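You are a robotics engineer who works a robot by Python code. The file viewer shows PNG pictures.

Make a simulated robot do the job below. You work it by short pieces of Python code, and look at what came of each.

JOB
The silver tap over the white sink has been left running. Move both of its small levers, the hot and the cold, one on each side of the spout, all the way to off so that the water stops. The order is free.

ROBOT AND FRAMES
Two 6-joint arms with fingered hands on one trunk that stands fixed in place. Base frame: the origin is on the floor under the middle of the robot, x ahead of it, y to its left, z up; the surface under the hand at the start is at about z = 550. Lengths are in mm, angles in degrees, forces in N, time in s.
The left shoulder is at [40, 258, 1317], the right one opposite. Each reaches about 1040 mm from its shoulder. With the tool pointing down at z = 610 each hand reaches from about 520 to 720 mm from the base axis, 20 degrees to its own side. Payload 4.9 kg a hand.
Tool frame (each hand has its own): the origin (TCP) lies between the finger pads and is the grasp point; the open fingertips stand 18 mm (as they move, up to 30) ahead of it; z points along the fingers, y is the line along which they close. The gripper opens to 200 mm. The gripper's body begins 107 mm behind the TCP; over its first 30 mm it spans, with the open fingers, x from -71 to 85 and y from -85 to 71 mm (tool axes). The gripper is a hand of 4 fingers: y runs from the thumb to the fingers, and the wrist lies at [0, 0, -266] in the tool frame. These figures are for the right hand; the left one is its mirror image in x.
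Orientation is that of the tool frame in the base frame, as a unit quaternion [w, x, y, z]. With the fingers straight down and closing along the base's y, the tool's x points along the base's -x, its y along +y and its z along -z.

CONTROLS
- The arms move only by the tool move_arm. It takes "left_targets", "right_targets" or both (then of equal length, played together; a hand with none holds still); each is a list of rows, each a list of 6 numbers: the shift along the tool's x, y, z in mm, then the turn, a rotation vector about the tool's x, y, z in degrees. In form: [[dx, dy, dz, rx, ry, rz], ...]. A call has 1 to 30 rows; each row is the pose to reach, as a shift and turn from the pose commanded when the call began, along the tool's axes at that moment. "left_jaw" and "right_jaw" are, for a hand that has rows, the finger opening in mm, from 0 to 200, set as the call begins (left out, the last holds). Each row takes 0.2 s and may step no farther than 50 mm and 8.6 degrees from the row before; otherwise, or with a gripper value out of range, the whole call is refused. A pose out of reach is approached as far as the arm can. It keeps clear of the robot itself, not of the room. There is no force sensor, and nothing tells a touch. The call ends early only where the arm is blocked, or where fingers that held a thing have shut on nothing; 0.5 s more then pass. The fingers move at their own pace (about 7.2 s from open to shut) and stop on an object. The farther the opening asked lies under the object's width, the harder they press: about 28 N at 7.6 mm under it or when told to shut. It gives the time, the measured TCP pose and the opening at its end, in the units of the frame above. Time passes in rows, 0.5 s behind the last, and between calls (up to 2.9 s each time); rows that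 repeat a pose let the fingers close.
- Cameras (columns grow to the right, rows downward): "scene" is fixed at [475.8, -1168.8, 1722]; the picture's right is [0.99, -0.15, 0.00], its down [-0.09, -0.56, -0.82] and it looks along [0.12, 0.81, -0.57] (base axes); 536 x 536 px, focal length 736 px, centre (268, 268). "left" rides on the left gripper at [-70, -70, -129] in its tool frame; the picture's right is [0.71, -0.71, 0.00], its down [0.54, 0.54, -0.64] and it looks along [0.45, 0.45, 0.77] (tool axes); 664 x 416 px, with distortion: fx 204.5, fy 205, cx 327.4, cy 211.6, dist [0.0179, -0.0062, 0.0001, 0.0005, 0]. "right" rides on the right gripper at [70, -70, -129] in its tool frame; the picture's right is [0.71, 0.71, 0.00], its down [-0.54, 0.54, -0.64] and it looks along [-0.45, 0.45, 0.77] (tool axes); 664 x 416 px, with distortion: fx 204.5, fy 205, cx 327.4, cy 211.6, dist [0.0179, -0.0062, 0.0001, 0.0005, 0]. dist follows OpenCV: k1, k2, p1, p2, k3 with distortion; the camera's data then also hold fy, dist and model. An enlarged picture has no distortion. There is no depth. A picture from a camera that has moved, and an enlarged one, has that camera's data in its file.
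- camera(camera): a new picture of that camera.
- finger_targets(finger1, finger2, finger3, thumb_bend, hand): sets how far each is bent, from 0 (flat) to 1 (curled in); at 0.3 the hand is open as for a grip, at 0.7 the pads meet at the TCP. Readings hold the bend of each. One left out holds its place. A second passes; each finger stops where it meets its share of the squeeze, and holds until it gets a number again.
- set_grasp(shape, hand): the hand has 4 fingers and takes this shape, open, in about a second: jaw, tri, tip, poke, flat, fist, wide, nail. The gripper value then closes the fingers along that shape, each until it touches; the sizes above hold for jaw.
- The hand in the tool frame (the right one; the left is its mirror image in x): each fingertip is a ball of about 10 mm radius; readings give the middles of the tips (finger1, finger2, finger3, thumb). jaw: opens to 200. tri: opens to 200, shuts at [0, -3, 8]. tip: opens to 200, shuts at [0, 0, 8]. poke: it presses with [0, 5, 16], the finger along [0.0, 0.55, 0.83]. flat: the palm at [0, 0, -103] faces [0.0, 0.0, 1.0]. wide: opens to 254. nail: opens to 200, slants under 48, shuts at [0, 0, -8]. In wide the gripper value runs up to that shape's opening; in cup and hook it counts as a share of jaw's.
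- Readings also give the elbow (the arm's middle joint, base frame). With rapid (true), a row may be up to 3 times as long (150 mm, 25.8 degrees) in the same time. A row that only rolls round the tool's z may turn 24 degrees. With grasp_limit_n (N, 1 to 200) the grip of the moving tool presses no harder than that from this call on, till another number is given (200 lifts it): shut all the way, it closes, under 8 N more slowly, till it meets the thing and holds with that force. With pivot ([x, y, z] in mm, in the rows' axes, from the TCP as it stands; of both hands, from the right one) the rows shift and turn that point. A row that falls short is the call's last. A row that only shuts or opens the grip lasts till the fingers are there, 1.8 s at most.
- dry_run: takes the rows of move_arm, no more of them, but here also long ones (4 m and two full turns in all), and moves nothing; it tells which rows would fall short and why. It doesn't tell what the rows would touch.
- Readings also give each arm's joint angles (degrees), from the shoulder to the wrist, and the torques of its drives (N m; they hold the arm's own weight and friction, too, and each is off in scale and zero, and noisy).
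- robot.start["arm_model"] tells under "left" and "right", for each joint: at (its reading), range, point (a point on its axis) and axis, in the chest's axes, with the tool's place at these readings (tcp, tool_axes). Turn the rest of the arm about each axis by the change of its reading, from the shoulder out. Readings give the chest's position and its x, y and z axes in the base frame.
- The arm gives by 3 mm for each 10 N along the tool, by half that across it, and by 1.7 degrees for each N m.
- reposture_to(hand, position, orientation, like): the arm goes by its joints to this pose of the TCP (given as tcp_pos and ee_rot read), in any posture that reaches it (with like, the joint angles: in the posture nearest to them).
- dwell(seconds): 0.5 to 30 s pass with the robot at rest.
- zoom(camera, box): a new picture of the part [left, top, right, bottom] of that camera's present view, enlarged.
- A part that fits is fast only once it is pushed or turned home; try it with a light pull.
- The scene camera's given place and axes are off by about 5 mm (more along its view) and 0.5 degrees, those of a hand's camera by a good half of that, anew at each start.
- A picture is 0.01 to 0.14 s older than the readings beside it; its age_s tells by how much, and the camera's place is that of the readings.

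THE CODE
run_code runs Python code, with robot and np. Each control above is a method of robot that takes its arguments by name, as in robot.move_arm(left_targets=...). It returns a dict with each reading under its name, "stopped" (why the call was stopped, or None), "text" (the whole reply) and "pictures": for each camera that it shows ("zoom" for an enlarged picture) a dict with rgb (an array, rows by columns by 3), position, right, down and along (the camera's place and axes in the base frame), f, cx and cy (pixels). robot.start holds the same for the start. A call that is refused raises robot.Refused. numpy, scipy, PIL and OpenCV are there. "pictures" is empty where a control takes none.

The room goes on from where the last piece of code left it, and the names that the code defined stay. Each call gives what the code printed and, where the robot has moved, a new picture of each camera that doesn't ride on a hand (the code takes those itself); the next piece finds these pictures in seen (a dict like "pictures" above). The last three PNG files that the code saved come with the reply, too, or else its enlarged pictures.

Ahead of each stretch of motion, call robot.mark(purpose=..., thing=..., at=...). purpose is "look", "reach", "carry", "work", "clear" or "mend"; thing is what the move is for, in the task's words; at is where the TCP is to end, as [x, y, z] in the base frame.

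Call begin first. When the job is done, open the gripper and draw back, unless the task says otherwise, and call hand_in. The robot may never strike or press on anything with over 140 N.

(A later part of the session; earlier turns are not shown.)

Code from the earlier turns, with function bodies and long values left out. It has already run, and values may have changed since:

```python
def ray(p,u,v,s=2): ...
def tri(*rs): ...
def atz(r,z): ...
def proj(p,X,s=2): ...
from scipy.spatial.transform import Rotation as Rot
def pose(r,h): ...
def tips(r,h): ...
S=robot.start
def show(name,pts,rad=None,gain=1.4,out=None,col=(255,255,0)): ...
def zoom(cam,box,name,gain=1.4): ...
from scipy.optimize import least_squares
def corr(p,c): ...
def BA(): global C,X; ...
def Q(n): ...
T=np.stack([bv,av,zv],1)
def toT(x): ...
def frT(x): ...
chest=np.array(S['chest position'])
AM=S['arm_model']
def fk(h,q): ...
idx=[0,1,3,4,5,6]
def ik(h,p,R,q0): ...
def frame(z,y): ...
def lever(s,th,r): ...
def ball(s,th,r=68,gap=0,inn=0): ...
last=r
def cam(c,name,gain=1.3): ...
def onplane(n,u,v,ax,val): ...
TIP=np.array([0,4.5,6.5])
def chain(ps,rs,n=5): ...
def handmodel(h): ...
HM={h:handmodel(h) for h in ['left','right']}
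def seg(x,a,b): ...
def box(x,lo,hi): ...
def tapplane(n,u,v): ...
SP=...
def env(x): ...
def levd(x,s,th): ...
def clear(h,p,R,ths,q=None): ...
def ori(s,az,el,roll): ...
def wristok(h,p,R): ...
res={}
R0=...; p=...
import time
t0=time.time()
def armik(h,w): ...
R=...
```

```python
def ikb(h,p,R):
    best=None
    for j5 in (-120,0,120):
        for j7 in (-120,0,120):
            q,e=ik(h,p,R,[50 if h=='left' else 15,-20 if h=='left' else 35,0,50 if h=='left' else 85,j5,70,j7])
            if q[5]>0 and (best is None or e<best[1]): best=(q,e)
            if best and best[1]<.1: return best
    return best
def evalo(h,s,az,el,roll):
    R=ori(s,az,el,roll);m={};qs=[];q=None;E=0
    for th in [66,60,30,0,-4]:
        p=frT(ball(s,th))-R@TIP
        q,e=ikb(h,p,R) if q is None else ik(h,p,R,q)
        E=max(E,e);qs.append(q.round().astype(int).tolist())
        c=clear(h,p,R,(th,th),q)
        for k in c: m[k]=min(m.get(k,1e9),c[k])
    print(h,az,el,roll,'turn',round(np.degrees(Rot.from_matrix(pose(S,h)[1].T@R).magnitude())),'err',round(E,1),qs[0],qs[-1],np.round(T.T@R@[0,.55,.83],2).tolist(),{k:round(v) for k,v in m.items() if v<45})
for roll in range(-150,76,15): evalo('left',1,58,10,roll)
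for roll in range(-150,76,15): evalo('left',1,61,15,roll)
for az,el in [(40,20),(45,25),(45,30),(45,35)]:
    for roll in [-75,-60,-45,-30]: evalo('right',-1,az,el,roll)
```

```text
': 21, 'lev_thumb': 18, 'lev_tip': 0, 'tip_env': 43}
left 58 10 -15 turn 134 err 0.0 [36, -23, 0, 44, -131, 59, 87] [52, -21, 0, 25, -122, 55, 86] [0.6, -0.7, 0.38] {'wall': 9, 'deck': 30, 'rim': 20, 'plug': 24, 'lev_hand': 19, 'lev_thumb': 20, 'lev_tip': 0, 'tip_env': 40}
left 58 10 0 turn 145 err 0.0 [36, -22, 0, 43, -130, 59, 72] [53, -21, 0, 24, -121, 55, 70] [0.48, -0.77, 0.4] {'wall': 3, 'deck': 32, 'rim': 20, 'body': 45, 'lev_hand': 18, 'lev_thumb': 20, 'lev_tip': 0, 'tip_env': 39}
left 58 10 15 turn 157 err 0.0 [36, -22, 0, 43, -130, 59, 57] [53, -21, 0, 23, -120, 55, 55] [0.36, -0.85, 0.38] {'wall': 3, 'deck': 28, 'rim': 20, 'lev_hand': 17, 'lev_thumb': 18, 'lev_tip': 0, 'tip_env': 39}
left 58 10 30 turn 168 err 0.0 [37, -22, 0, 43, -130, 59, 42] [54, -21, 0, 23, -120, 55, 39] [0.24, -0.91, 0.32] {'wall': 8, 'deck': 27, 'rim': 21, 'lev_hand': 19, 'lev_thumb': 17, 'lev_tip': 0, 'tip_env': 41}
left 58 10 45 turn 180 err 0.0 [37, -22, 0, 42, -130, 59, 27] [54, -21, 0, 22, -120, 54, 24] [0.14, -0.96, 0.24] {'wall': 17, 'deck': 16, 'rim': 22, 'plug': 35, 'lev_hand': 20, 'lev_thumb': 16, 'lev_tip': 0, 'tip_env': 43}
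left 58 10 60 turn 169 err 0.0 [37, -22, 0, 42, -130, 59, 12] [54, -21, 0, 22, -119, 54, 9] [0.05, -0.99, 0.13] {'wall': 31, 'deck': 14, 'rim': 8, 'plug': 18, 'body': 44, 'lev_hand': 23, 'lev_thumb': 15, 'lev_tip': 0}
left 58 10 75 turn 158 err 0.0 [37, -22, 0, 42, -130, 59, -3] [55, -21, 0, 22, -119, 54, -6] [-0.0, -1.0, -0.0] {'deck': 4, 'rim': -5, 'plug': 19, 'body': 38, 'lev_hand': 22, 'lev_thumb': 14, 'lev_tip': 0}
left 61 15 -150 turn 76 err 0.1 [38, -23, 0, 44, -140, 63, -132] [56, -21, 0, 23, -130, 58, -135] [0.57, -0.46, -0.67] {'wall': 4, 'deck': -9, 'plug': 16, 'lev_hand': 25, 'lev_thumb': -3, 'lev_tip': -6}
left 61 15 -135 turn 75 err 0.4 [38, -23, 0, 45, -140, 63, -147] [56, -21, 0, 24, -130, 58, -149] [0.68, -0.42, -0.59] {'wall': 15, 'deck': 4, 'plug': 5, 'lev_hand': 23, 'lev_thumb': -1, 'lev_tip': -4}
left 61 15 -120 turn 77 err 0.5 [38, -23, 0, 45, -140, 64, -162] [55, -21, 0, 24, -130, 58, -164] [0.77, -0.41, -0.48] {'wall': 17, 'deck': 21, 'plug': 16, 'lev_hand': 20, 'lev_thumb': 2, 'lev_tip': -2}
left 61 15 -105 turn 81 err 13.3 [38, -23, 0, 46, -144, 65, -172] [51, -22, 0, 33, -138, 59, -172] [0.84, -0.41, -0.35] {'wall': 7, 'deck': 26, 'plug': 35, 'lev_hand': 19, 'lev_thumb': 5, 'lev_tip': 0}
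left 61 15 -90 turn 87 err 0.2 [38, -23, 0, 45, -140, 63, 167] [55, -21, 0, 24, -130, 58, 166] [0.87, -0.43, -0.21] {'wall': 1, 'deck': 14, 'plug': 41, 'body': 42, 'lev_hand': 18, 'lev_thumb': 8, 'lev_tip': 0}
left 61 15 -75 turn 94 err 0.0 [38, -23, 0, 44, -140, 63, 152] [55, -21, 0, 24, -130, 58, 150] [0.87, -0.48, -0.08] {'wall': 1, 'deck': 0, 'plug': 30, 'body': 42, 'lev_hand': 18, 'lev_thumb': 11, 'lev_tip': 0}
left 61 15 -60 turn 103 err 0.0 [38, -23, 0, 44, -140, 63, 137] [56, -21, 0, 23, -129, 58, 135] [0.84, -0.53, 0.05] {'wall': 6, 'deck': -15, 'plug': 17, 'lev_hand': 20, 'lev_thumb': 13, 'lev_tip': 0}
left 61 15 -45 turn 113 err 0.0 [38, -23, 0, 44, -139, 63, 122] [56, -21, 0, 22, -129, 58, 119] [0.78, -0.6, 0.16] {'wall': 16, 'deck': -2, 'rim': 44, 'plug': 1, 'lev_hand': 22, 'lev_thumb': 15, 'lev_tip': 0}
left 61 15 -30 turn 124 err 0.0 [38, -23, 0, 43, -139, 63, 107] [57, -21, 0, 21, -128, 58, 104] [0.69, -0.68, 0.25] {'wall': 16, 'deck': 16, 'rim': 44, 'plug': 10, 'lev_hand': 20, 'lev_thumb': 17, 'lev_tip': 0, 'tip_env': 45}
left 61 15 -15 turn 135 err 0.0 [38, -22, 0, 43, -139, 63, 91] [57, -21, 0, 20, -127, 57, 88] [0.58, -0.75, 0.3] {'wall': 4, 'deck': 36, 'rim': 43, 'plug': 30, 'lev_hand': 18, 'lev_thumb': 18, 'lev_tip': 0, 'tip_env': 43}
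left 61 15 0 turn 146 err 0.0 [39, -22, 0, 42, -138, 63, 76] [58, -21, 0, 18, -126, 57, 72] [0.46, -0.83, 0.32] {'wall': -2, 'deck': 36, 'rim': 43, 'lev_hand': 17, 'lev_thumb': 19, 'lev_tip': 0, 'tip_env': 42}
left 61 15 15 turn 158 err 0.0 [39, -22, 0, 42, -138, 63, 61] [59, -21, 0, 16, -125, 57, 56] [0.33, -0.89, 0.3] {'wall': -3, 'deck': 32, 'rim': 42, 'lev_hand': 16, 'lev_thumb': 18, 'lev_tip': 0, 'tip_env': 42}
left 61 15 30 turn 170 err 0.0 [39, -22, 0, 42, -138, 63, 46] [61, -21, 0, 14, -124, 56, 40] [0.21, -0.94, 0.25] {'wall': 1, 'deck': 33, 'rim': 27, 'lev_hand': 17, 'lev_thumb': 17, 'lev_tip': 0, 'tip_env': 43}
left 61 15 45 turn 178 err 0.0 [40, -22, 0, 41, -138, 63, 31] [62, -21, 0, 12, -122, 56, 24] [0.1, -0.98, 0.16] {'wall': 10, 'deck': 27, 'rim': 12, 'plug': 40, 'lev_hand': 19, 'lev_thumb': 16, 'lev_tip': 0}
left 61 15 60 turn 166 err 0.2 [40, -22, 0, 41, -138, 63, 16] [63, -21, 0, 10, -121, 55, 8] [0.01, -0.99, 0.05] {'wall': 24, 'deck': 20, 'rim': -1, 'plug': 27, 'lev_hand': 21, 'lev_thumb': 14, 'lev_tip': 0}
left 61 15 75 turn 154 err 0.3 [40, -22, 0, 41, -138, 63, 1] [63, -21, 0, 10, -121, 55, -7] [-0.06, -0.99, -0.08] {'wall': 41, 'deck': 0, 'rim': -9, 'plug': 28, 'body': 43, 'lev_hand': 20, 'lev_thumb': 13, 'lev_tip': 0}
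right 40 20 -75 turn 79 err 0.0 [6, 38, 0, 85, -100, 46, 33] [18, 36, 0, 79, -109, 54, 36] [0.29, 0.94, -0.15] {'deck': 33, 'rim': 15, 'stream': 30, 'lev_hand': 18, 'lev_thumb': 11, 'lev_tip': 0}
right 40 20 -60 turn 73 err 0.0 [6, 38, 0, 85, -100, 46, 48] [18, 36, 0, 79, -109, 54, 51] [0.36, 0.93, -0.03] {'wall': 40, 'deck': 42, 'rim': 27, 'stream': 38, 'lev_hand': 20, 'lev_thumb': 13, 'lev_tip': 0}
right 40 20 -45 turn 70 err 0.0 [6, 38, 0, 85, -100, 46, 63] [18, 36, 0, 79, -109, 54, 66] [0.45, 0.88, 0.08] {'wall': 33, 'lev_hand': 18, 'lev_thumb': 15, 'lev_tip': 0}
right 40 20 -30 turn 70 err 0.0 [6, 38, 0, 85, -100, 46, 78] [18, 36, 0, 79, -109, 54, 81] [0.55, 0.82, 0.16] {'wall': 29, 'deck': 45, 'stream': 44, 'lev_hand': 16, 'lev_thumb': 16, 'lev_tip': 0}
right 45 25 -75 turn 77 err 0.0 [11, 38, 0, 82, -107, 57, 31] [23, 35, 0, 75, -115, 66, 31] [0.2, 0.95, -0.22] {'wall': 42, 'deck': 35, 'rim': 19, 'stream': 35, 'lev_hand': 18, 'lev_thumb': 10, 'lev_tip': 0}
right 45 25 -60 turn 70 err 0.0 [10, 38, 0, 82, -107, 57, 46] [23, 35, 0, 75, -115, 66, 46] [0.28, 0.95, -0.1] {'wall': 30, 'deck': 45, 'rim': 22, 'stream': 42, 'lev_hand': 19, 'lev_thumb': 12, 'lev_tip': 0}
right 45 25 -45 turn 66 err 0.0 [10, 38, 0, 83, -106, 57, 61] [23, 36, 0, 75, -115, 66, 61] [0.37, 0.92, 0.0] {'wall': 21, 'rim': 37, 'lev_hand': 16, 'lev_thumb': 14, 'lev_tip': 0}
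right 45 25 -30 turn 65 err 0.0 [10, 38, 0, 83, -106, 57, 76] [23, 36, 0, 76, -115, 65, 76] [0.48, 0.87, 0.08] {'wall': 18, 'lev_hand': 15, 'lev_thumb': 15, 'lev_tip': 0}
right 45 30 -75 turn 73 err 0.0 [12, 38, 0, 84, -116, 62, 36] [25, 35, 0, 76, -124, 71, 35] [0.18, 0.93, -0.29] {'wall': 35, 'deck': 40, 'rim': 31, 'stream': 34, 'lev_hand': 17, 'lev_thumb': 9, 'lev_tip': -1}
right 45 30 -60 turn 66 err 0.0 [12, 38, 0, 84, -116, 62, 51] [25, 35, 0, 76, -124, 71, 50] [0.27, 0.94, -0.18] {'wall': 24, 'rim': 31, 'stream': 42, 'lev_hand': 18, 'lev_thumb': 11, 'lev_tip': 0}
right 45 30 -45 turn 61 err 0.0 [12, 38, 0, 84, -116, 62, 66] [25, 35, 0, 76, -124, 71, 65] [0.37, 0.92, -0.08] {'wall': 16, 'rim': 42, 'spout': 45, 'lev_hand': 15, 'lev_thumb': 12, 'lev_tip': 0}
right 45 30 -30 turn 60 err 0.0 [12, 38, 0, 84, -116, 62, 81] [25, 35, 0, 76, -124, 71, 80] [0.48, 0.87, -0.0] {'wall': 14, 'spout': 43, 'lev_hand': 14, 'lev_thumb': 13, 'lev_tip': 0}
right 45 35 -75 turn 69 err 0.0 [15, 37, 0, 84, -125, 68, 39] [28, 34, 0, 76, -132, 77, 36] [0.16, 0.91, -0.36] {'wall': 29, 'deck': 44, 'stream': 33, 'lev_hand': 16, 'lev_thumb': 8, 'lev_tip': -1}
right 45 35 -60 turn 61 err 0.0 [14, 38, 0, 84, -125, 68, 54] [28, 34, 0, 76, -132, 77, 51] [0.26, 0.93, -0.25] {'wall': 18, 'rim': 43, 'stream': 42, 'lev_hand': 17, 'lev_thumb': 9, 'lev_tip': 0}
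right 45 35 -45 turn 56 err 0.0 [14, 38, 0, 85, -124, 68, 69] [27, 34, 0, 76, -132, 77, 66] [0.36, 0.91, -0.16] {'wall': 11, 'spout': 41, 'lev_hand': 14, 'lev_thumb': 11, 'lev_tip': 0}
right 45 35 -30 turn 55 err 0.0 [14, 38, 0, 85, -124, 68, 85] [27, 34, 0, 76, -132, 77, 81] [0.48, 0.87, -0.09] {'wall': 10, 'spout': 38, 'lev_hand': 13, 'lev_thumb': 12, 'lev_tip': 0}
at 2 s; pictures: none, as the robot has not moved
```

```python
pl,Rl=pose(S,'left')
o=[]
for d in [(1,0),(0,1),(-1,0),(0,-1)]:
    o+=chain([(d[0]*a,d[1]*a,z) for a,z in [(58,-107),(94,-59),(107,-20),(110,8)]],[14,15,13,11])
    o.append([d[0]*48,d[1]*48,-128,26])
o+=[[0,0,-140,42],[-76,-76,-139,24],[0,0,-185,38],[0,0,-266,85]]
o=np.array(o,float);LH=np.c_[toT(pl+o[:,:3]@Rl.T),o[:,3]]
pts=fk('left',S['left_joint angles'])[2];c=np.array(chain([pts[3],pts[5]],[70,65],6));LH=np.vstack([LH,np.c_[toT(c[:,:3]),c[:,3]]])
env0=env
def env(x):
    e=env0(x);e['left']=(np.linalg.norm(x[:,None]-LH[None,:,:3],axis=2)-LH[None,:,3]).min(1);return e
for az,el in [(10,20),(20,15),(20,25),(20,35),(28,25),(28,35)]:
    for roll in [-60,-45,-30,0,30,45]: evalo('right',1,az,el,roll)
for az,el in [(20,25),(30,25),(30,35)]:
    for roll in [-60,-45,-30,0]: evalo('right',-1,az,el,roll)
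```

```text
m': 45, 'spout': 38, 'stream': 24, 'lev_hand': 17, 'lev_thumb': 17, 'lev_tip': 0}
right 20 15 0 turn 116 err 0.0 [7, -20, 0, 91, 97, 43, -137] [17, -17, 0, 87, 103, 49, -145] [0.89, -0.32, 0.32] {'deck': 43, 'rim': 38, 'spout': 45, 'stream': 11, 'lev_hand': 15, 'lev_thumb': 18, 'lev_tip': 0, 'tip_env': 45}
right 20 15 30 turn 138 err 0.0 [7, -20, 0, 90, 97, 43, -107] [17, -17, 0, 86, 103, 49, -115] [0.78, -0.57, 0.25] {'deck': 44, 'spout': 42, 'stream': 16, 'lev_hand': 17, 'lev_thumb': 17, 'lev_tip': 0}
right 20 15 45 turn 149 err 0.0 [7, -20, 0, 90, 97, 43, -92] [17, -17, 0, 86, 103, 49, -100] [0.71, -0.67, 0.16] {'deck': 44, 'spout': 39, 'stream': 29, 'lev_hand': 20, 'lev_thumb': 16, 'lev_tip': 0}
right 20 25 -60 turn 73 err 0.0 [10, -19, 0, 94, 111, 55, 143] [21, -16, 0, 89, 113, 62, 139] [0.98, 0.15, -0.1] {'deck': 34, 'spout': 30, 'stream': 31, 'left': 37, 'lev_hand': 19, 'lev_thumb': 11, 'lev_tip': 0}
right 20 25 -45 turn 81 err 0.0 [10, -19, 0, 94, 110, 55, 159] [21, -16, 0, 89, 113, 62, 154] [0.99, 0.05, 0.0] {'deck': 34, 'spout': 29, 'stream': 32, 'left': 38, 'lev_hand': 17, 'lev_thumb': 13, 'lev_tip': 0}
right 20 25 -30 turn 90 err 3.0 [10, -19, 0, 95, 112, 56, 172] [21, -16, 0, 89, 113, 62, 169] [0.99, -0.07, 0.08] {'deck': 39, 'spout': 32, 'stream': 29, 'left': 38, 'lev_hand': 15, 'lev_thumb': 14, 'lev_tip': 0}
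right 20 25 0 turn 112 err 0.0 [10, -20, 0, 94, 110, 55, -156] [21, -16, 0, 88, 113, 62, -161] [0.93, -0.34, 0.15] {'spout': 43, 'stream': 13, 'left': 38, 'lev_hand': 13, 'lev_thumb': 15, 'lev_tip': 0}
right 20 25 30 turn 135 err 0.0 [10, -20, 0, 93, 110, 55, -126] [21, -17, 0, 88, 112, 62, -130] [0.8, -0.58, 0.08] {'spout': 34, 'stream': 15, 'left': 36, 'lev_hand': 15, 'lev_thumb': 14, 'lev_tip': 0}
right 20 25 45 turn 148 err 0.0 [10, -20, 0, 93, 110, 55, -111] [21, -17, 0, 88, 112, 62, -115] [0.73, -0.68, 0.0] {'spout': 32, 'stream': 28, 'left': 35, 'lev_hand': 17, 'lev_thumb': 13, 'lev_tip': 0}
right 20 35 -60 turn 65 err 0.0 [14, -18, 0, 95, 116, 71, 131] [26, -14, 0, 88, 118, 77, 128] [0.95, 0.16, -0.25] {'deck': 44, 'spout': 16, 'stream': 26, 'left': 2, 'lev_hand': 17, 'lev_thumb': 8, 'lev_tip': 0}
right 20 35 -45 turn 74 err 0.0 [14, -18, 0, 95, 116, 71, 146] [26, -14, 0, 88, 117, 77, 143] [0.98, 0.06, -0.16] {'wall': 42, 'deck': 43, 'spout': 20, 'stream': 28, 'left': 2, 'lev_hand': 15, 'lev_thumb': 10, 'lev_tip': 0}
right 20 35 -30 turn 84 err 0.0 [14, -18, 0, 95, 116, 71, 161] [26, -14, 0, 88, 117, 77, 158] [0.99, -0.07, -0.09] {'wall': 40, 'spout': 25, 'stream': 33, 'left': 2, 'lev_hand': 13, 'lev_thumb': 11, 'lev_tip': 0}
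right 20 35 0 turn 107 err 0.2 [14, -18, 0, 95, 116, 70, -169] [26, -15, 0, 88, 117, 77, -171] [0.94, -0.34, -0.03] {'spout': 35, 'stream': 16, 'left': 1, 'lev_hand': 12, 'lev_thumb': 12, 'lev_tip': 0}
right 20 35 30 turn 133 err 0.0 [15, -18, 0, 94, 115, 70, -138] [26, -15, 0, 87, 117, 77, -141] [0.8, -0.58, -0.09] {'spout': 20, 'stream': 14, 'left': -1, 'lev_hand': 14, 'lev_thumb': 11, 'lev_tip': 0}
right 20 35 45 turn 146 err 0.0 [15, -18, 0, 94, 115, 70, -123] [26, -15, 0, 87, 117, 77, -126] [0.72, -0.67, -0.16] {'wall': 39, 'spout': 22, 'stream': 28, 'left': -2, 'lev_hand': 16, 'lev_thumb': 10, 'lev_tip': 0}
right 28 25 -60 turn 77 err 0.0 [13, -22, 0, 89, 97, 61, 153] [24, -19, 0, 83, 101, 67, 148] [0.99, 0.01, -0.1] {'deck': 29, 'spout': 35, 'left': 24, 'lev_hand': 18, 'lev_thumb': 11, 'lev_tip': 0}
right 28 25 -45 turn 86 err 0.0 [13, -22, 0, 89, 97, 61, 168] [24, -19, 0, 83, 100, 67, 163] [0.99, -0.09, 0.0] {'deck': 30, 'spout': 35, 'left': 25, 'lev_hand': 17, 'lev_thumb': 13, 'lev_tip': 0}
right 28 25 -30 turn 96 err 18.4 [13, -22, 0, 87, 94, 60, -172] [24, -19, 0, 80, 94, 64, -172] [0.97, -0.2, 0.08] {'deck': 35, 'spout': 39, 'stream': 31, 'left': 25, 'lev_hand': 15, 'lev_thumb': 14, 'lev_tip': 0}
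right 28 25 0 turn 118 err 0.0 [13, -22, 0, 88, 97, 61, -147] [24, -19, 0, 83, 100, 67, -152] [0.87, -0.46, 0.15] {'rim': 39, 'stream': 13, 'left': 25, 'lev_hand': 13, 'lev_thumb': 15, 'lev_tip': 0}
right 28 25 30 turn 142 err 0.0 [13, -22, 0, 88, 96, 61, -117] [24, -19, 0, 82, 100, 67, -121] [0.71, -0.69, 0.08] {'wall': 44, 'spout': 39, 'stream': 24, 'left': 24, 'lev_hand': 15, 'lev_thumb': 14, 'lev_tip': 0}
right 28 25 45 turn 154 err 0.0 [14, -22, 0, 88, 96, 61, -102] [25, -19, 0, 82, 100, 67, -106] [0.63, -0.77, 0.0] {'wall': 43, 'spout': 37, 'stream': 40, 'left': 23, 'lev_hand': 17, 'lev_thumb': 13, 'lev_tip': 0}
right 28 35 -60 turn 70 err 0.0 [17, -20, 0, 90, 105, 75, 139] [29, -17, 0, 83, 107, 81, 136] [0.96, 0.03, -0.25] {'wall': 36, 'deck': 39, 'spout': 23, 'stream': 42, 'left': -15, 'lev_hand': 17, 'lev_thumb': 8, 'lev_tip': 0}
right 28 35 -45 turn 79 err 0.0 [17, -20, 0, 90, 105, 74, 155] [28, -17, 0, 83, 107, 81, 152] [0.98, -0.08, -0.16] {'wall': 33, 'deck': 39, 'spout': 27, 'left': -15, 'lev_hand': 16, 'lev_thumb': 9, 'lev_tip': 0}
right 28 35 -30 turn 90 err 0.0 [17, -20, 0, 90, 105, 74, 170] [28, -17, 0, 83, 107, 81, 167] [0.97, -0.2, -0.09] {'wall': 34, 'deck': 44, 'spout': 33, 'stream': 37, 'left': -15, 'lev_hand': 14, 'lev_thumb': 11, 'lev_tip': 0}
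right 28 35 0 turn 114 err 0.0 [17, -20, 0, 90, 105, 74, -160] [29, -17, 0, 83, 107, 80, -163] [0.88, -0.47, -0.03] {'stream': 15, 'left': -15, 'lev_hand': 12, 'lev_thumb': 12, 'lev_tip': 0}
right 28 35 30 turn 140 err 0.0 [18, -21, 0, 89, 105, 74, -130] [29, -17, 0, 82, 107, 80, -133] [0.71, -0.69, -0.09] {'wall': 33, 'spout': 26, 'stream': 24, 'left': -17, 'lev_hand': 13, 'lev_thumb': 11, 'lev_tip': 0}
right 28 35 45 turn 153 err 0.0 [18, -21, 0, 89, 105, 74, -115] [29, -17, 0, 82, 107, 80, -118] [0.61, -0.77, -0.16] {'wall': 30, 'spout': 29, 'stream': 42, 'left': -18, 'lev_hand': 15, 'lev_thumb': 10, 'lev_tip': 0}
right 20 25 -60 turn 65 err 0.0 [1, 33, 0, 99, -148, 40, 100] [13, 31, 0, 94, -150, 49, 95] [0.65, 0.74, -0.1] {'spout': 33, 'stream': 34, 'lev_hand': 18, 'lev_thumb': 11, 'lev_tip': 0}
right 20 25 -45 turn 66 err 0.0 [1, 33, 0, 99, -148, 40, 115] [13, 31, 0, 94, -150, 49, 110] [0.73, 0.68, 0.0] {'spout': 32, 'stream': 28, 'lev_hand': 17, 'lev_thumb': 13, 'lev_tip': 0}
right 20 25 -30 turn 70 err 0.0 [1, 33, 0, 99, -148, 40, 130] [13, 31, 0, 94, -150, 49, 125] [0.8, 0.58, 0.08] {'spout': 34, 'stream': 15, 'lev_hand': 15, 'lev_thumb': 14, 'lev_tip': 0}
right 20 25 0 turn 84 err 0.0 [1, 33, 0, 100, -149, 40, 160] [13, 31, 0, 94, -150, 49, 155] [0.93, 0.34, 0.15] {'spout': 43, 'stream': 13, 'lev_hand': 13, 'lev_thumb': 15, 'lev_tip': 0}
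right 30 25 -60 turn 66 err 0.0 [4, 37, 0, 94, -125, 42, 77] [15, 34, 0, 88, -131, 51, 75] [0.51, 0.85, -0.1] {'wall': 43, 'spout': 41, 'stream': 37, 'lev_hand': 19, 'lev_thumb': 11, 'lev_tip': 0}
right 30 25 -45 turn 65 err 0.0 [3, 37, 0, 94, -125, 42, 92] [15, 34, 0, 88, -131, 51, 90] [0.6, 0.8, 0.0] {'wall': 40, 'spout': 39, 'stream': 44, 'lev_hand': 17, 'lev_thumb': 13, 'lev_tip': 0}
right 30 25 -30 turn 67 err 0.0 [3, 37, 0, 94, -125, 42, 107] [15, 34, 0, 88, -131, 51, 105] [0.69, 0.71, 0.08] {'wall': 41, 'spout': 40, 'stream': 27, 'lev_hand': 15, 'lev_thumb': 14, 'lev_tip': 0}
right 30 25 0 turn 78 err 0.0 [3, 37, 0, 94, -125, 42, 138] [15, 34, 0, 89, -131, 51, 136] [0.85, 0.49, 0.15] {'stream': 14, 'lev_hand': 13, 'lev_thumb': 15, 'lev_tip': 0}
right 30 35 -60 turn 56 err 0.0 [8, 36, 0, 95, -140, 59, 81] [21, 33, 0, 88, -145, 68, 77] [0.49, 0.83, -0.25] {'wall': 29, 'spout': 34, 'stream': 43, 'lev_hand': 17, 'lev_thumb': 8, 'lev_tip': 0}
right 30 35 -45 turn 55 err 0.0 [8, 36, 0, 95, -140, 58, 97] [21, 33, 0, 88, -145, 68, 92] [0.59, 0.79, -0.16] {'wall': 28, 'spout': 30, 'lev_hand': 15, 'lev_thumb': 10, 'lev_tip': 0}
right 30 35 -30 turn 57 err 0.0 [8, 36, 0, 95, -140, 58, 112] [21, 33, 0, 88, -145, 68, 107] [0.69, 0.71, -0.09] {'wall': 31, 'spout': 27, 'stream': 28, 'lev_hand': 13, 'lev_thumb': 11, 'lev_tip': 0}
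right 30 35 0 turn 71 err 0.0 [8, 36, 0, 95, -140, 58, 142] [20, 33, 0, 88, -145, 68, 137] [0.86, 0.5, -0.03] {'stream': 15, 'lev_hand': 12, 'lev_thumb': 12, 'lev_tip': 0}
at 2 s; pictures: none, as the robot has not moved
```

```python
from scipy.interpolate import CubicSpline,PchipInterpolator
Rc=ori(-1,33,22,-57);Rh=ori(1,23,21,-57)
def qat(tipT,R,q0):
    q,e=ik('right',frT(tipT)-R@TIP,R,q0);assert e<.5,(q,e);return q
qc0=qat(ball(-1,60),Rc,[4,37,0,94,-125,42,77]);qc1=qat(ball(-1,0),Rc,qc0)
qh0=qat(ball(1,60,gap=8),Rh,[10,-19,0,94,-41,-55,-8]);qh1=qat(ball(1,0),Rh,qh0)
print(qc0,qc1,qh0,qh1)
def qpos(tipT,w,q0):
    def f(x):
        q=np.array([x[0],x[1],0,x[2],*w]);p,R,_=fk('right',q);return toT(p+R@TIP)-tipT
    s=least_squares(f,np.array(q0)[[0,1,3]]);assert np.linalg.norm(s.fun)<.5
    return np.array([s.x[0],s.x[1],0,s.x[2],*w])
def desc(q,ths):
    p,R,pts=fk('right',q);z=T.T@R[:,2];c=clear('right',p,R,ths,q)
    return '%s tip %s az %.0f el %.0f elbow %s %s'%(q.round().astype(int).tolist(),toT(p+R@TIP).round().astype(int).tolist(),np.degrees(np.arctan2(z[1],z[0])),-np.degrees(np.arcsin(z[2])),pts[3].round().astype(int).tolist(),{k:round(v) for k,v in c.items() if v<35})
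way=[([-100,-100,78],.12),([-200,-75,95],.3),([-238,0,100],.48),([-205,90,80],.68),([-135,112,35],.88)]
qs=[qc1]
for t,f in way: qs.append(qpos(np.array(t),qc1[4:]*(1-f)+qh0[4:]*f,qs[-1]))
qs.append(qh0)
sp=CubicSpline(np.arange(len(qs)),qs,bc_type='natural')
QX=[sp(t) for t in np.linspace(0,len(qs)-1,19)]
for q in QX: print(desc(q,(0,60)))
def rows_from(p0,R0,poses):
    return [np.r_[R0.T@(p-p0),np.degrees(Rot.from_matrix(R0.T@R).as_rotvec())].round(3).tolist() for p,R in poses]
p0,R0=pose(last,'right')
poses=[fk('right',q)[:2] for q in [qc0]+QX+[qh1]]
d=robot.dry_run(right_targets=rows_from(p0,R0,poses));print(d['text']);print(d.keys())
```

```text
[   3.8   37.8    0.    91.6 -114.1   40.6   70.6] [  14.3   35.5    0.    86.4 -120.5   48.7   70.6] [  9.1 -20.8   0.   92.  -51.5 -52.    4. ] [ 19.3 -17.9   0.   87.4 -44.  -58.4   1.9]
Traceback (most recent call last):
  File "code14", line 19, in <module>
    for t,f in way: qs.append(qpos(np.array(t),qc1[4:]*(1-f)+qh0[4:]*f,qs[-1]))
                              ~~~~^^^^^^^^^^^^^^^^^^^^^^^^^^^^^^^^^^^^^^^^^^^^
  File "code14", line 12, in qpos
    s=least_squares(f,np.array(q0)[[0,1,3]]);assert np.linalg.norm(s.fun)<.5
                                                    ^^^^^^^^^^^^^^^^^^^^^^^^
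AssertionError
at 2 s; pictures: none, as the robot has not moved
```

```python
# fast batched FK and clearance
m=AM['right'];AX=np.array(m['axis'],float);AX[idx]/=np.linalg.norm(AX[idx],axis=1)[:,None];PT=np.array(m['point']);AT=np.array(m['at'])
RT=Rot.from_matrix(np.array(m['tool_axes']).T).as_matrix()
def fkb(Qs):
    n=len(Qs);R=np.tile(np.eye(3),(n,1,1));t=np.zeros((n,3))
    for i in idx:
        Ri=Rot.from_rotvec(np.radians(Qs[:,i]-AT[i])[:,None]*AX[i]).as_matrix()
        t=t+np.einsum('nij,nj->ni',R,PT[i]-Ri@PT[i]);R=R@Ri
    return R@np.array(m['tcp'])+t+chest,R@RT
ALL=np.vstack(HM['right']);nb=len(HM['right'][0])
def pen(Qs,ths,marg=28,lm=8):
    p,R=fkb(Qs);x=toT(p[:,None]+np.einsum('nij,kj->nki',R,ALL[:,:3])).reshape(-1,3);rr=np.tile(ALL[:,3],len(Qs))
    d=np.minimum.reduce(list(env(x).values()))-rr
    l=np.minimum(levd(x,-1,ths[0]),levd(x,1,ths[1]))-rr
    lmm=np.tile(np.r_[np.full(nb,18.),np.full(len(ALL)-nb,lm)],len(Qs))
    v=(np.maximum(marg-d,0)**2+np.maximum(lmm-l,0)**2).reshape(len(Qs),-1).sum(1)
    return np.sqrt(v+1e-6)
def optpath(init,ths,marg=28,wj=np.array([3,3,0,3,1,1.5,1.])):
    init=np.array(init);n=len(init)
    def full(x):
        Qs=init.copy();Qs[np.ix_(range(1,n-1),idx)]=x.reshape(-1,6);return Qs
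    def f(x):
        Qs=full(x);sp=CubicSpline(np.arange(n),Qs,bc_type='natural');D=sp(np.linspace(0,n-1,3*n-2))
        p,_=fkb(Qs)
        return np.r_[(np.diff(Qs,axis=0)*wj).ravel()*.3,(np.diff(Qs,2,axis=0)*wj).ravel()*.8,np.diff(p,axis=0).ravel()*.2,np.diff(p,2,axis=0).ravel()*.3,3*pen(D[1:-1],ths,marg),20*np.maximum(-21.3-D[:,1],0)]
    s=least_squares(f,init[1:-1][:,idx].ravel(),max_nfev=40,diff_step=1e-4)
    return full(s.x)
t0=time.time()
qca=qat(ball(-1,0,gap=14),Rc,qc1)
qha=qat(ball(1,60,gap=9)+np.array([-12,4,2]),Rh,qh0)
init=[]
for t in np.linspace(0,1,10):
    q=qca*(1-t)+qha*t;b=np.sin(np.pi*t);q=q+b*np.array([-28,0,0,26,0,0,0]);init.append(q)
W=optpath(init,(0,60));print(time.time()-t0)
sp=CubicSpline(np.arange(len(W)),W,bc_type='natural')
QX=[sp(t) for t in np.linspace(0,len(W)-1,22)]
for q in QX: print(desc(q,(0,60)))
def rows_from(p0,R0,poses):
    return [np.r_[R0.T@(p-p0),np.degrees(Rot.from_matrix(R0.T@R).as_rotvec())].round(3).tolist() for p,R in poses]
p0,R0=pose(last,'right')
poses=[fk('right',q)[:2] for q in [qc0,qc1]+QX+[qh0,qh1]]
d=robot.dry_run(right_targets=rows_from(p0,R0,poses));print(d['text']);print(d.keys())
```

```text
10.802873373031616
[12, 37, 0, 89, -120, 47, 73] tip [-30, -72, 68] az 33 el 22 elbow [133, -484, 1031] {'lev_thumb': 32, 'lev_tip': 14}
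[11, 23, 0, 90, -127, 38, 55] tip [-22, 12, 58] az 30 el 14 elbow [140, -407, 986] {'deck': 30, 'body': 25, 'spout': 7, 'stream': 5, 'lev_hand': 32, 'tip_env': 2}
[10, 10, 0, 92, -130, 30, 44] tip [-31, 96, 65] az 29 el 6 elbow [136, -326, 960] {'deck': 24, 'spout': 7, 'stream': -38, 'lev_hand': -14, 'lev_thumb': 14, 'lev_tip': 16}
[7, -1, 0, 93, -122, 25, 44] tip [-60, 169, 77] az 29 el -1 elbow [117, -253, 949] {'rim': 29, 'stream': 22, 'lev_thumb': 26}
[2, -8, 0, 96, -109, 23, 51] tip [-96, 207, 85] az 28 el -6 elbow [86, -205, 948] {'rim': 22}
[-4, -10, 0, 100, -99, 23, 56] tip [-131, 200, 79] az 28 el -7 elbow [50, -197, 946] {'rim': 17}
[-10, -5, 0, 105, -98, 24, 55] tip [-165, 169, 64] az 29 el -6 elbow [12, -228, 944] {'rim': 12}
[-15, 1, 0, 110, -98, 22, 51] tip [-193, 135, 57] az 29 el -4 elbow [-21, -268, 947] {'rim': 19, 'stream': 25}
[-19, 5, 0, 114, -94, 16, 48] tip [-208, 102, 63] az 25 el -4 elbow [-46, -289, 953] {'rim': 22, 'spout': 33, 'stream': 29}
[-22, 5, 0, 117, -89, 7, 46] tip [-214, 67, 75] az 18 el -5 elbow [-65, -293, 958] {'rim': 27, 'stream': 30}
[-24, 4, 0, 120, -86, -1, 43] tip [-221, 36, 86] az 11 el -6 elbow [-80, -288, 963] {'rim': 27, 'tip_env': 31}
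[-26, 3, 0, 122, -83, -8, 38] tip [-231, 10, 92] az 4 el -6 elbow [-94, -276, 967] {'rim': 28, 'tip_env': 26}
[-29, 0, 0, 124, -80, -13, 34] tip [-247, -14, 87] az -2 el -4 elbow [-110, -261, 973] {'rim': 27}
[-32, -2, 0, 126, -76, -18, 31] tip [-266, -34, 72] az -7 el -1 elbow [-128, -243, 982] {'rim': 26}
[-33, -5, 0, 127, -71, -22, 30] tip [-278, -50, 59] az -12 el 2 elbow [-134, -224, 987] {'rim': 28}
[-31, -8, 0, 127, -66, -26, 31] tip [-269, -56, 58] az -16 el 4 elbow [-119, -205, 982] {}
[-23, -11, 0, 122, -58, -28, 33] tip [-225, -40, 59] az -16 el 5 elbow [-69, -187, 965] {}
[-7, -13, 0, 111, -48, -30, 33] tip [-131, 17, 71] az -12 el 6 elbow [29, -174, 951] {'spout': 22, 'stream': -4, 'tip_env': 20}
[10, -15, 0, 97, -38, -31, 30] tip [-29, 95, 111] az -6 el 6 elbow [137, -163, 966] {'spout': 30, 'stream': 33, 'lev_thumb': 31}
[19, -17, 0, 89, -35, -35, 23] tip [17, 143, 129] az -4 el 9 elbow [190, -151, 989] {'tip_env': 23}
[16, -20, 0, 89, -42, -42, 14] tip [-9, 131, 81] az -10 el 15 elbow [172, -134, 988] {}
[7, -23, 0, 94, -53, -51, 3] tip [-84, 76, 14] az -23 el 21 elbow [117, -116, 978] {'lev_hand': 33, 'lev_thumb': 31, 'lev_tip': 13}
right hand would fall short: row 1, 2, 3, 19, 20, 21, 22, 23, 24, 25, 26 (row 1: the arm can't take that pose from this posture; short by 404.0 mm and 67.0 degrees; no clear posture reaches the last pose from here; it does with the tool turned by [18.0, 18.0, 15.0] degrees about the base axes)
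right fingertips at the last pose, as now bent (base frame): [[762.0, -222.0, 968.0], [778.0, -224.0, 1009.0], [759.0, -262.0, 1019.0], [796.0, -261.0, 981.0]]
dict_keys(['stopped', 'text', 'right hand would fall short', 'right fingertips at the last pose, as now bent (base frame)', 'pictures'])
at 2 s; pictures: scene
```

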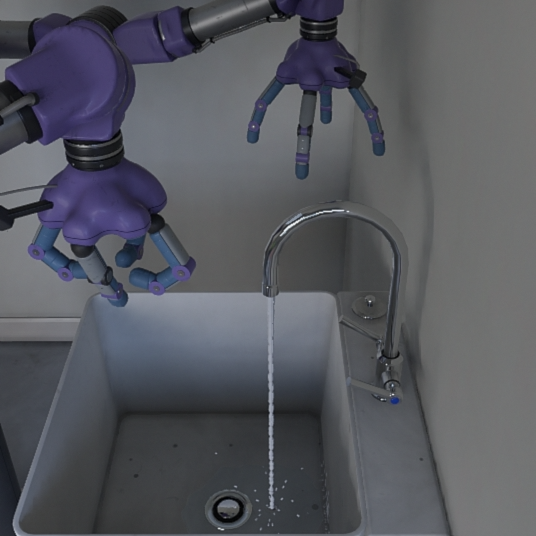

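```python
def dry(h,poses):
    p0,R0=pose(last,h)
    d=robot.dry_run(**{h+'_targets':rows_from(p0,R0,poses)})
    return d['text'].split('\n')[0]
t0=time.time()
for az,el in [(0,20),(10,20),(15,20),(20,20),(15,10),(15,30)]:
    R=ori(1,az,el,-57)
    for th in (60,0):
        print('R',az,el,th,dry('right',[(frT(ball(1,th))-R@TIP,R)]))
for az,el,roll in [(58,10,45),(60,12,-30),(60,12,-120)]:
    R=ori(1,az,el,roll)
    for th in (60,0):
        print('L',az,el,roll,th,dry('left',[(frT(ball(1,th))-R@TIP,R)]))
q0=np.array(last['right_joint angles'])
print(dry('right',[fk('right',q0*(1-t)+qc0*t)[:2] for t in np.linspace(0,1,16)[1:]]+[fk('right',qc1)[:2]]))
print(time.time()-t0)
```

```text
R 0 20 60 right hand would fall short: row 1 (row 1: joint 6 at its end (1 is at the shoulder); short by 276.0 mm and 42.0 degrees; another posture of the arm reaches the last pose)
R 0 20 0 right hand would fall short: row 1 (row 1: joint 6 at its end (1 is at the shoulder); short by 273.0 mm and 41.0 degrees; another posture of the arm reaches the last pose)
R 10 20 60 right hand would fall short: row 1 (row 1: joint 6 at its end (1 is at the shoulder); short by 289.0 mm and 46.0 degrees; no clear posture reaches the last pose from here; it does with the tool turned by [7.0, 11.0, 8.0] degrees about the base axes)
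R 10 20 0 right hand would fall short: row 1 (row 1: joint 6 at its end (1 is at the shoulder); short by 287.0 mm and 45.0 degrees; no clear posture reaches the last pose from here; it does with the tool turned by [7.0, 11.0, 8.0] degrees about the base axes)
R 15 20 60 right hand would fall short: row 1 (row 1: joint 6 at its end (1 is at the shoulder); short by 296.0 mm and 48.0 degrees; no clear posture reaches the last pose from here; it does with the tool turned by [6.0, 1.0, 14.0] degrees about the base axes)
R 15 20 0 right hand would fall short: row 1 (row 1: joint 2, 6 at its end (1 is at the shoulder); short by 294.0 mm and 46.0 degrees; no clear posture reaches the last pose from here; it does with the tool turned by [8.0, 10.0, 8.0] degrees about the base axes)
R 20 20 60 right hand would fall short: row 1 (row 1: joint 6 at its end (1 is at the shoulder); short by 302.0 mm and 50.0 degrees; no clear posture reaches the last pose from here; it does with the tool turned by [17.0, 19.0, 15.0] degrees about the base axes)
R 20 20 0 right hand would fall short: row 1 (row 1: joint 2, 6 at its end (1 is at the shoulder); short by 298.0 mm and 48.0 degrees; no clear posture reaches the last pose from here; it does with the tool turned by [6.0, 0.0, 14.0] degrees about the base axes)
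R 15 10 60 right hand would fall short: row 1 (row 1: joint 6 at its end (1 is at the shoulder); short by 304.0 mm and 55.0 degrees; no clear posture reaches the last pose from here; it does with the tool turned by [4.0, 2.0, 14.0] degrees about the base axes)
R 15 10 0 right hand would fall short: row 1 (row 1: joint 6 at its end (1 is at the shoulder); short by 306.0 mm and 55.0 degrees; no clear posture reaches the last pose from here; it does with the tool turned by [4.0, 2.0, 14.0] degrees about the base axes)
R 15 30 60 right hand would fall short: row 1 (row 1: joint 2, 6 at its end (1 is at the shoulder); short by 282.0 mm and 40.0 degrees; no clear posture reaches the last pose from here; it does with the tool turned by [9.0, 10.0, 7.0] degrees about the base axes)
R 15 30 0 right hand would fall short: row 1 (row 1: joint 2 at its end (1 is at the shoulder); short by 295.0 mm and 41.0 degrees; no clear posture reaches the last pose from here; it does with the tool turned by [5.0, 14.0, -3.0] degrees about the base axes)
L 58 10 45 60 left hand would fall short: row 1 (row 1: joint 2 at its end (1 is at the shoulder); short by 323.0 mm and 178.0 degrees; no clear posture reaches the last pose from here)
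L 58 10 45 0 left hand would fall short: row 1 (row 1: joint 2 at its end (1 is at the shoulder); short by 300.0 mm and 178.0 degrees; no clear posture reaches the last pose from here)
L 60 12 -30 60 left hand would fall short: row 1 (row 1: joint 2 at its end (1 is at the shoulder); short by 323.0 mm and 123.0 degrees; no clear posture reaches the last pose from here)
L 60 12 -30 0 left hand would fall short: row 1 (row 1: joint 2 at its end (1 is at the shoulder); short by 297.0 mm and 122.0 degrees; no clear posture reaches the last pose from here)
L 60 12 -120 60 left hand would fall short: row 1 (row 1: joint 2 at its end (1 is at the shoulder); short by 303.0 mm and 74.0 degrees; no clear posture reaches the last pose from here)
L 60 12 -120 0 left hand would fall short: row 1 (row 1: joint 2 at its end (1 is at the shoulder); short by 271.0 mm and 71.0 degrees; no clear posture reaches the last pose from here)
right hand would fall short: row 15 (row 15: joint 1 at its end (1 is at the shoulder); short by 7.0 mm and 1.0 degrees; another posture of the arm reaches the last pose)
5.634873151779175
at 2 s; pictures: scene
```

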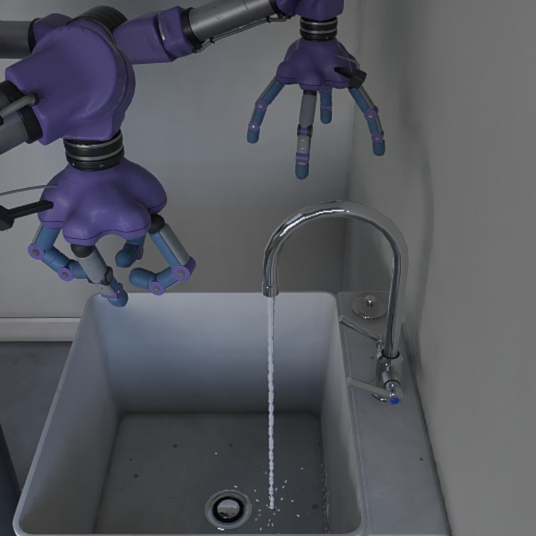

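```python
def okany(h,p,R):
    t=dry(h,[(p,R)]);return 'no clear posture' not in t
for j1,j4 in [(-15,110),(10,90),(30,50),(45,25)]:
    print('R',j1,j4,[(j2,okany('right',*fk('right',[j1,j2,0,j4,-30,-50,0])[:2])) for j2 in (-6,-9,-12,-15,-18,-21)])
for j1,j4 in [(20,60),(37,43),(50,25),(65,25),(85,25)]:
    print('L',j1,j4,[(j2,okany('left',*fk('left',[j1,j2,0,j4,100,50,0])[:2])) for j2 in (-6,-9,-12,-15,-18,-21)])
print(dry('left',[fk('left',np.array(last['left_joint angles'])+[-k*5,1,0,0,0,0,0])[:2] for k in range(1,16)]))
```

```text
R -15 110 [(-6, True), (-9, True), (-12, False), (-15, False), (-18, False), (-21, False)]
R 10 90 [(-6, True), (-9, True), (-12, False), (-15, False), (-18, False), (-21, False)]
R 30 50 [(-6, True), (-9, True), (-12, True), (-15, False), (-18, False), (-21, False)]
R 45 25 [(-6, True), (-9, True), (-12, True), (-15, True), (-18, False), (-21, False)]
L 20 60 [(-6, True), (-9, True), (-12, False), (-15, False), (-18, False), (-21, False)]
L 37 43 [(-6, True), (-9, True), (-12, True), (-15, True), (-18, False), (-21, False)]
L 50 25 [(-6, True), (-9, True), (-12, True), (-15, True), (-18, True), (-21, False)]
L 65 25 [(-6, True), (-9, True), (-12, True), (-15, True), (-18, True), (-21, True)]
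L 85 25 [(-6, True), (-9, True), (-12, True), (-15, True), (-18, True), (-21, True)]
left hand would fall short: row 4, 5, 6, 7, 8, 9, 10, 11, 12, 13, 14, 15 (row 4: the arm would meet the robot's body; short by 12.0 mm and 1.0 degrees; no clear posture reaches the last pose from here)
at 2 s; pictures: scene
```

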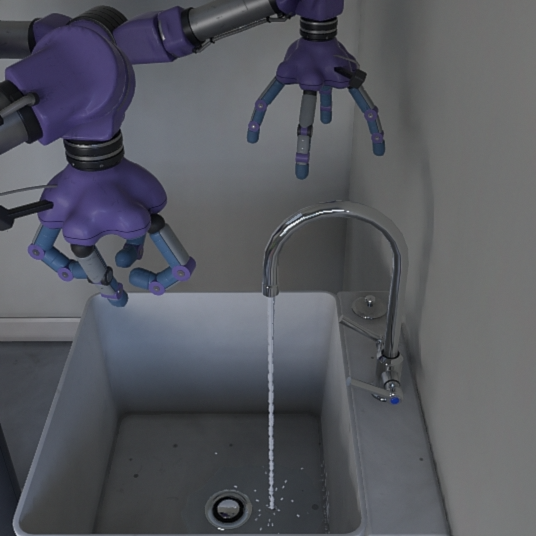

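```python
J1=[-35,-25,-10,0,10,18,25,32];J2L=[]
for j1 in J1:
    j4=min(125,100-j1*.8);lo,hi=-18.,0.
    for _ in range(6):
        mid=(lo+hi)/2
        if okany('right',*fk('right',[j1,mid,0,j4,-10,-60,0])[:2]): hi=mid
        else: lo=mid
    J2L.append(hi)
print(np.round(J2L,1))
def j2lim(j1): return np.interp(j1,J1,J2L)
L=[]
for az in range(-4,24,2):
  for el in range(10,56,5):
    R=ori(1,az,el,0);mg=1e9
    for th in [66,30,-3]:
        x,e=armik('right',frT(ball(1,th))-272.5*R[:,2]);mg=min(mg,x[1]-j2lim(x[0]))
    if mg<0.3: continue
    for roll in range(-105,106,15):
        R=ori(1,az,el,roll);mm={}
        for th in [66,60,30,-3]:
            c=clear('right',frT(ball(1,th))-R@TIP,R,(0,th))
            for k in c: mm[k]=min(mm.get(k,1e9),c[k])
        sc=min(min(v for k,v in mm.items() if not k.startswith('lev')),mm['lev_thumb']*5,mm['lev_hand']*2.5)
        L.append((round(sc),az,el,roll,round(mg,1),np.round(T.T@R@[0,.55,.83],2).tolist(),{k:round(v) for k,v in mm.items() if v<45}))
L.sort(key=lambda x:-x[0])
for l in L[:20]: print(l)
```

```text
[ -8.4  -9.   -9.3  -9.3  -9.   -9.3 -11.5 -13.8]
(2, 8, 50, 0, np.float64(1.4), [0.95, -0.13, -0.28], {'wall': 23, 'spout': 2, 'stream': 13, 'left': 2, 'lev_hand': 12, 'lev_thumb': 7, 'lev_tip': 0})
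(1, 8, 50, -15, np.float64(1.4), [0.95, 0.01, -0.29], {'wall': 22, 'spout': 1, 'stream': 11, 'left': 3, 'lev_hand': 12, 'lev_thumb': 7, 'lev_tip': 0})
(0, 0, 15, 105, np.float64(1.0), [0.76, -0.53, -0.35], {'deck': 33, 'body': 40, 'spout': 17, 'stream': 0, 'left': 43, 'lev_hand': 18, 'lev_thumb': 5, 'lev_tip': 0})
(0, 0, 30, 75, np.float64(1.2), [0.79, -0.53, -0.29], {'spout': 0, 'stream': 0, 'left': 41, 'lev_hand': 15, 'lev_thumb': 6, 'lev_tip': 0})
(0, 2, 35, 75, np.float64(0.3), [0.74, -0.56, -0.36], {'spout': 0, 'stream': 5, 'left': 39, 'lev_hand': 15, 'lev_thumb': 5, 'lev_tip': 0})
(0, 2, 35, 90, np.float64(0.3), [0.66, -0.57, -0.48], {'spout': 0, 'stream': 2, 'left': 33, 'lev_hand': 15, 'lev_thumb': 2, 'lev_tip': -2})
(0, 6, 50, 75, np.float64(2.2), [0.58, -0.6, -0.54], {'wall': 20, 'spout': 0, 'stream': 13, 'left': 2, 'lev_hand': 15, 'lev_thumb': 1, 'lev_tip': -3})
(0, 8, 50, -30, np.float64(1.4), [0.93, 0.15, -0.33], {'wall': 26, 'spout': 0, 'stream': 6, 'left': 3, 'lev_hand': 12, 'lev_thumb': 6, 'lev_tip': 0})
(0, 8, 50, 15, np.float64(1.4), [0.91, -0.27, -0.29], {'wall': 28, 'spout': 3, 'stream': 13, 'left': 0, 'lev_hand': 13, 'lev_thumb': 6, 'lev_tip': 0})
(-1, 0, 10, 75, np.float64(1.2), [0.84, -0.53, -0.0], {'deck': 27, 'body': 34, 'spout': 24, 'stream': -1, 'lev_hand': 19, 'lev_thumb': 12, 'lev_tip': 0})
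(-1, 0, 10, 105, np.float64(1.2), [0.79, -0.53, -0.28], {'deck': 28, 'body': 38, 'spout': 24, 'stream': -1, 'lev_hand': 19, 'lev_thumb': 6, 'lev_tip': 0})
(-1, 0, 15, 75, np.float64(1.0), [0.84, -0.53, -0.08], {'deck': 33, 'body': 39, 'spout': 19, 'stream': -1, 'lev_hand': 18, 'lev_thumb': 11, 'lev_tip': 0})
(-1, 0, 20, 105, np.float64(0.9), [0.73, -0.53, -0.42], {'deck': 38, 'body': 43, 'spout': 12, 'stream': -1, 'left': 39, 'lev_hand': 17, 'lev_thumb': 4, 'lev_tip': -1})
(-1, 0, 25, 75, np.float64(0.9), [0.81, -0.53, -0.22], {'deck': 43, 'spout': 7, 'stream': -1, 'lev_hand': 16, 'lev_thumb': 8, 'lev_tip': 0})
(-1, 0, 25, 105, np.float64(0.9), [0.69, -0.53, -0.48], {'deck': 43, 'body': 45, 'spout': 6, 'stream': -1, 'left': 38, 'lev_hand': 16, 'lev_thumb': 2, 'lev_tip': -2})
(-1, 2, 35, 30, np.float64(0.3), [0.94, -0.31, -0.09], {'spout': -1, 'stream': 1, 'lev_hand': 15, 'lev_thumb': 11, 'lev_tip': 0})
(-1, 2, 35, 60, np.float64(0.3), [0.82, -0.51, -0.25], {'spout': 0, 'stream': -1, 'lev_hand': 16, 'lev_thumb': 7, 'lev_tip': 0})
(-1, 8, 50, 30, np.float64(1.4), [0.85, -0.4, -0.33], {'wall': 37, 'spout': 0, 'stream': 13, 'left': -1, 'lev_hand': 14, 'lev_thumb': 6, 'lev_tip': 0})
(-1, 10, 50, -75, np.float64(0.7), [0.73, 0.41, -0.54], {'wall': 28, 'spout': 3, 'stream': 11, 'left': -1, 'lev_hand': 16, 'lev_thumb': 3, 'lev_tip': -1, 'tip_env': 45})
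(-2, 0, 10, 90, np.float64(1.2), [0.82, -0.55, -0.14], {'deck': 27, 'body': 36, 'spout': 23, 'stream': -2, 'lev_hand': 19, 'lev_thumb': 9, 'lev_tip': 0})
at 2 s; pictures: scene
```

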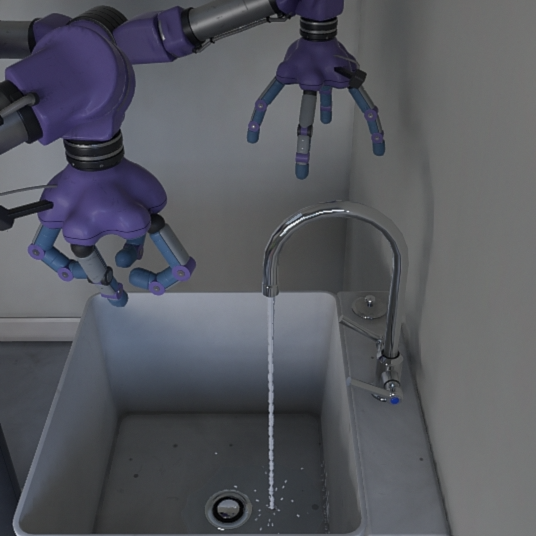

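```python
TIP2=np.array([0,-110,8.])
HM_poke=handmodel('right')
HM_open=(HM_poke[0],np.array(chain([(0,-57,-107),(0,-94,-59),(0,-107,-20)],[14,14,12.5])),np.array(chain([(0,-107,-20),TIP2],[11,10])))
HM['right']=HM_open
L=[]
for az in range(12,36,2):
  for el in range(-5,31,5):
    for roll in range(-90,-29,10):
        R=ori(-1,az,el,roll);mm={}
        for th in [66,60,30,-3]:
            c=clear('right',frT(ball(1,th))-R@TIP2,R,(0,th))
            for k in c: mm[k]=min(mm.get(k,1e9),c[k])
        sc=min(min(v for k,v in mm.items() if not k.startswith('lev')),mm['lev_thumb']*5,mm['lev_hand']*2.5)
        if sc<15: continue
        mg=1e9
        for th in [66,-3]:
            x,e=armik('right',frT(ball(1,th))-R@TIP2-266*R[:,2]);mg=min(mg,x[1]-j2lim(x[0]))
        if mg<0.8: continue
        L.append((round(sc),az,el,roll,round(float(mg),1),{k:round(v) for k,v in mm.items() if v<50}))
L.sort(key=lambda x:-x[0])
for l in L[:20]:
    R=ori(-1,*l[1:4]);qq=[ik('right',frT(ball(1,th))-R@TIP2,R,[5,-8,0,95,-130,30,90]) for th in (60,0)]
    print(l,[(q.round().astype(int).tolist(),round(e)) for q,e in qq],[okany('right',frT(ball(1,th))-R@TIP2,R) for th in (66,-3)])
HM['right']=HM_poke
```

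```text
(42, 22, 0, -70, 1.2, {'spout': 43, 'stream': 42, 'lev_thumb': 12, 'lev_tip': 0, 'tip_env': 47}) [([-2, -8, 0, 101, -133, 19, 46], 0), ([6, -6, 0, 99, -149, 23, 62], 0)] [True, True]
(41, 22, -5, -70, 1.8, {'spout': 46, 'stream': 41, 'lev_thumb': 13, 'lev_tip': 0, 'tip_env': 47}) [([-3, -8, 0, 98, -101, 16, 17], 0), ([5, -6, 0, 96, -125, 17, 42], 0)] [True, True]
(37, 24, 0, -70, 2.9, {'spout': 38, 'stream': 37, 'lev_thumb': 12, 'lev_tip': 0, 'tip_env': 47}) [([-3, -6, 0, 101, -130, 21, 44], 0), ([6, -5, 0, 99, -144, 25, 59], 0)] [True, True]
(36, 20, -5, -60, 1.1, {'spout': 39, 'stream': 36, 'lev_thumb': 13, 'lev_tip': 0, 'tip_env': 47}) [([-3, -8, 0, 100, -113, 14, 39], 0), ([6, -6, 0, 98, -137, 17, 64], 0)] [True, True]
(36, 24, -5, -70, 3.4, {'spout': 42, 'stream': 36, 'lev_thumb': 13, 'lev_tip': 0, 'tip_env': 47}) [([-3, -6, 0, 98, -101, 18, 17], 0), ([5, -4, 0, 96, -122, 19, 40], 0)] [True, True]
(33, 22, -5, -80, 1.4, {'deck': 42, 'stream': 33, 'lev_thumb': 13, 'lev_tip': 0, 'tip_env': 47}) [([-3, -8, 0, 95, -90, 16, -5], 0), ([5, -6, 0, 94, -115, 15, 23], 0)] [True, True]
(32, 22, 0, -80, 0.8, {'stream': 32, 'lev_thumb': 12, 'lev_tip': 0, 'tip_env': 47}) [([-3, -9, 0, 98, -125, 17, 28], 0), ([6, -7, 0, 96, -143, 21, 47], 0)] [True, True]
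(32, 22, 0, -60, 2.3, {'spout': 32, 'stream': 32, 'lev_thumb': 11, 'lev_tip': 0, 'tip_env': 47}) [([-2, -7, 0, 103, -139, 21, 63], 0), ([7, -5, 0, 100, -152, 25, 76], 0)] [True, True]
(32, 26, 0, -70, 4.7, {'spout': 34, 'stream': 32, 'lev_thumb': 12, 'lev_tip': 0, 'tip_env': 47}) [([-3, -5, 0, 102, -126, 23, 41], 0), ([6, -3, 0, 99, -140, 26, 56], 0)] [True, True]
(31, 26, -5, -70, 5.1, {'spout': 38, 'stream': 31, 'lev_thumb': 13, 'lev_tip': 0, 'tip_env': 47}) [([-3, -4, 0, 99, -100, 20, 17], 0), ([5, -3, 0, 97, -118, 21, 37], 0)] [True, True]
(30, 22, -5, -60, 2.8, {'spout': 35, 'stream': 30, 'lev_thumb': 13, 'lev_tip': 0, 'tip_env': 47}) [([-3, -7, 0, 100, -111, 16, 38], 0), ([6, -5, 0, 98, -132, 18, 60], 0)] [True, True]
(30, 24, 5, -70, 2.4, {'spout': 30, 'stream': 34, 'lev_thumb': 10, 'lev_tip': 0, 'tip_env': 47}) [([-2, -7, 0, 104, -149, 27, 60], 0), ([7, -5, 0, 101, -158, 32, 68], 0)] [True, True]
(28, 18, -5, -50, 1.0, {'spout': 32, 'stream': 28, 'left': 42, 'lev_thumb': 12, 'lev_tip': 0, 'tip_env': 47}) [([-2, -8, 0, 102, -125, 13, 62], 0), ([7, -7, 0, 99, -149, 17, 85], 0)] [True, True]
(28, 24, -5, -80, 2.9, {'deck': 44, 'spout': 49, 'stream': 28, 'lev_thumb': 14, 'lev_tip': 0, 'tip_env': 47}) [([-3, -6, 0, 96, -91, 18, -3], 0), ([5, -5, 0, 94, -113, 18, 21], 0)] [True, True]
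(27, 24, 0, -60, 4.1, {'spout': 28, 'stream': 27, 'lev_thumb': 11, 'lev_tip': 0, 'tip_env': 47}) [([-2, -5, 0, 103, -135, 22, 60], 0), ([7, -3, 0, 100, -148, 27, 73], 0)] [True, True]
(27, 28, 0, -70, 6.4, {'spout': 30, 'stream': 27, 'lev_thumb': 12, 'lev_tip': 0, 'tip_env': 47}) [([-3, -3, 0, 102, -123, 24, 39], 0), ([6, -1, 0, 99, -136, 28, 53], 0)] [True, True]
(26, 22, 5, -60, 1.7, {'spout': 26, 'stream': 32, 'lev_thumb': 10, 'lev_tip': 0, 'tip_env': 47}) [([0, -8, 0, 105, -157, 28, 76], 0), ([9, -5, 0, 101, -164, 33, 83], 1)] [True, True]
(26, 24, 0, -80, 2.5, {'spout': 49, 'stream': 26, 'lev_thumb': 12, 'lev_tip': 0, 'tip_env': 47}) [([-3, -7, 0, 99, -122, 19, 26], 0), ([5, -5, 0, 97, -139, 22, 44], 0)] [True, True]
(26, 28, -5, -70, 6.7, {'spout': 34, 'stream': 26, 'lev_thumb': 13, 'lev_tip': 0, 'tip_env': 47}) [([-3, -3, 0, 99, -99, 22, 17], 0), ([5, -1, 0, 97, -115, 23, 35], 0)] [True, True]
(25, 24, -5, -60, 4.5, {'spout': 31, 'stream': 25, 'lev_thumb': 13, 'lev_tip': 0, 'tip_env': 47}) [([-3, -5, 0, 101, -109, 18, 37], 0), ([6, -3, 0, 98, -128, 20, 57], 0)] [True, True]
at 2 s; pictures: scene
```

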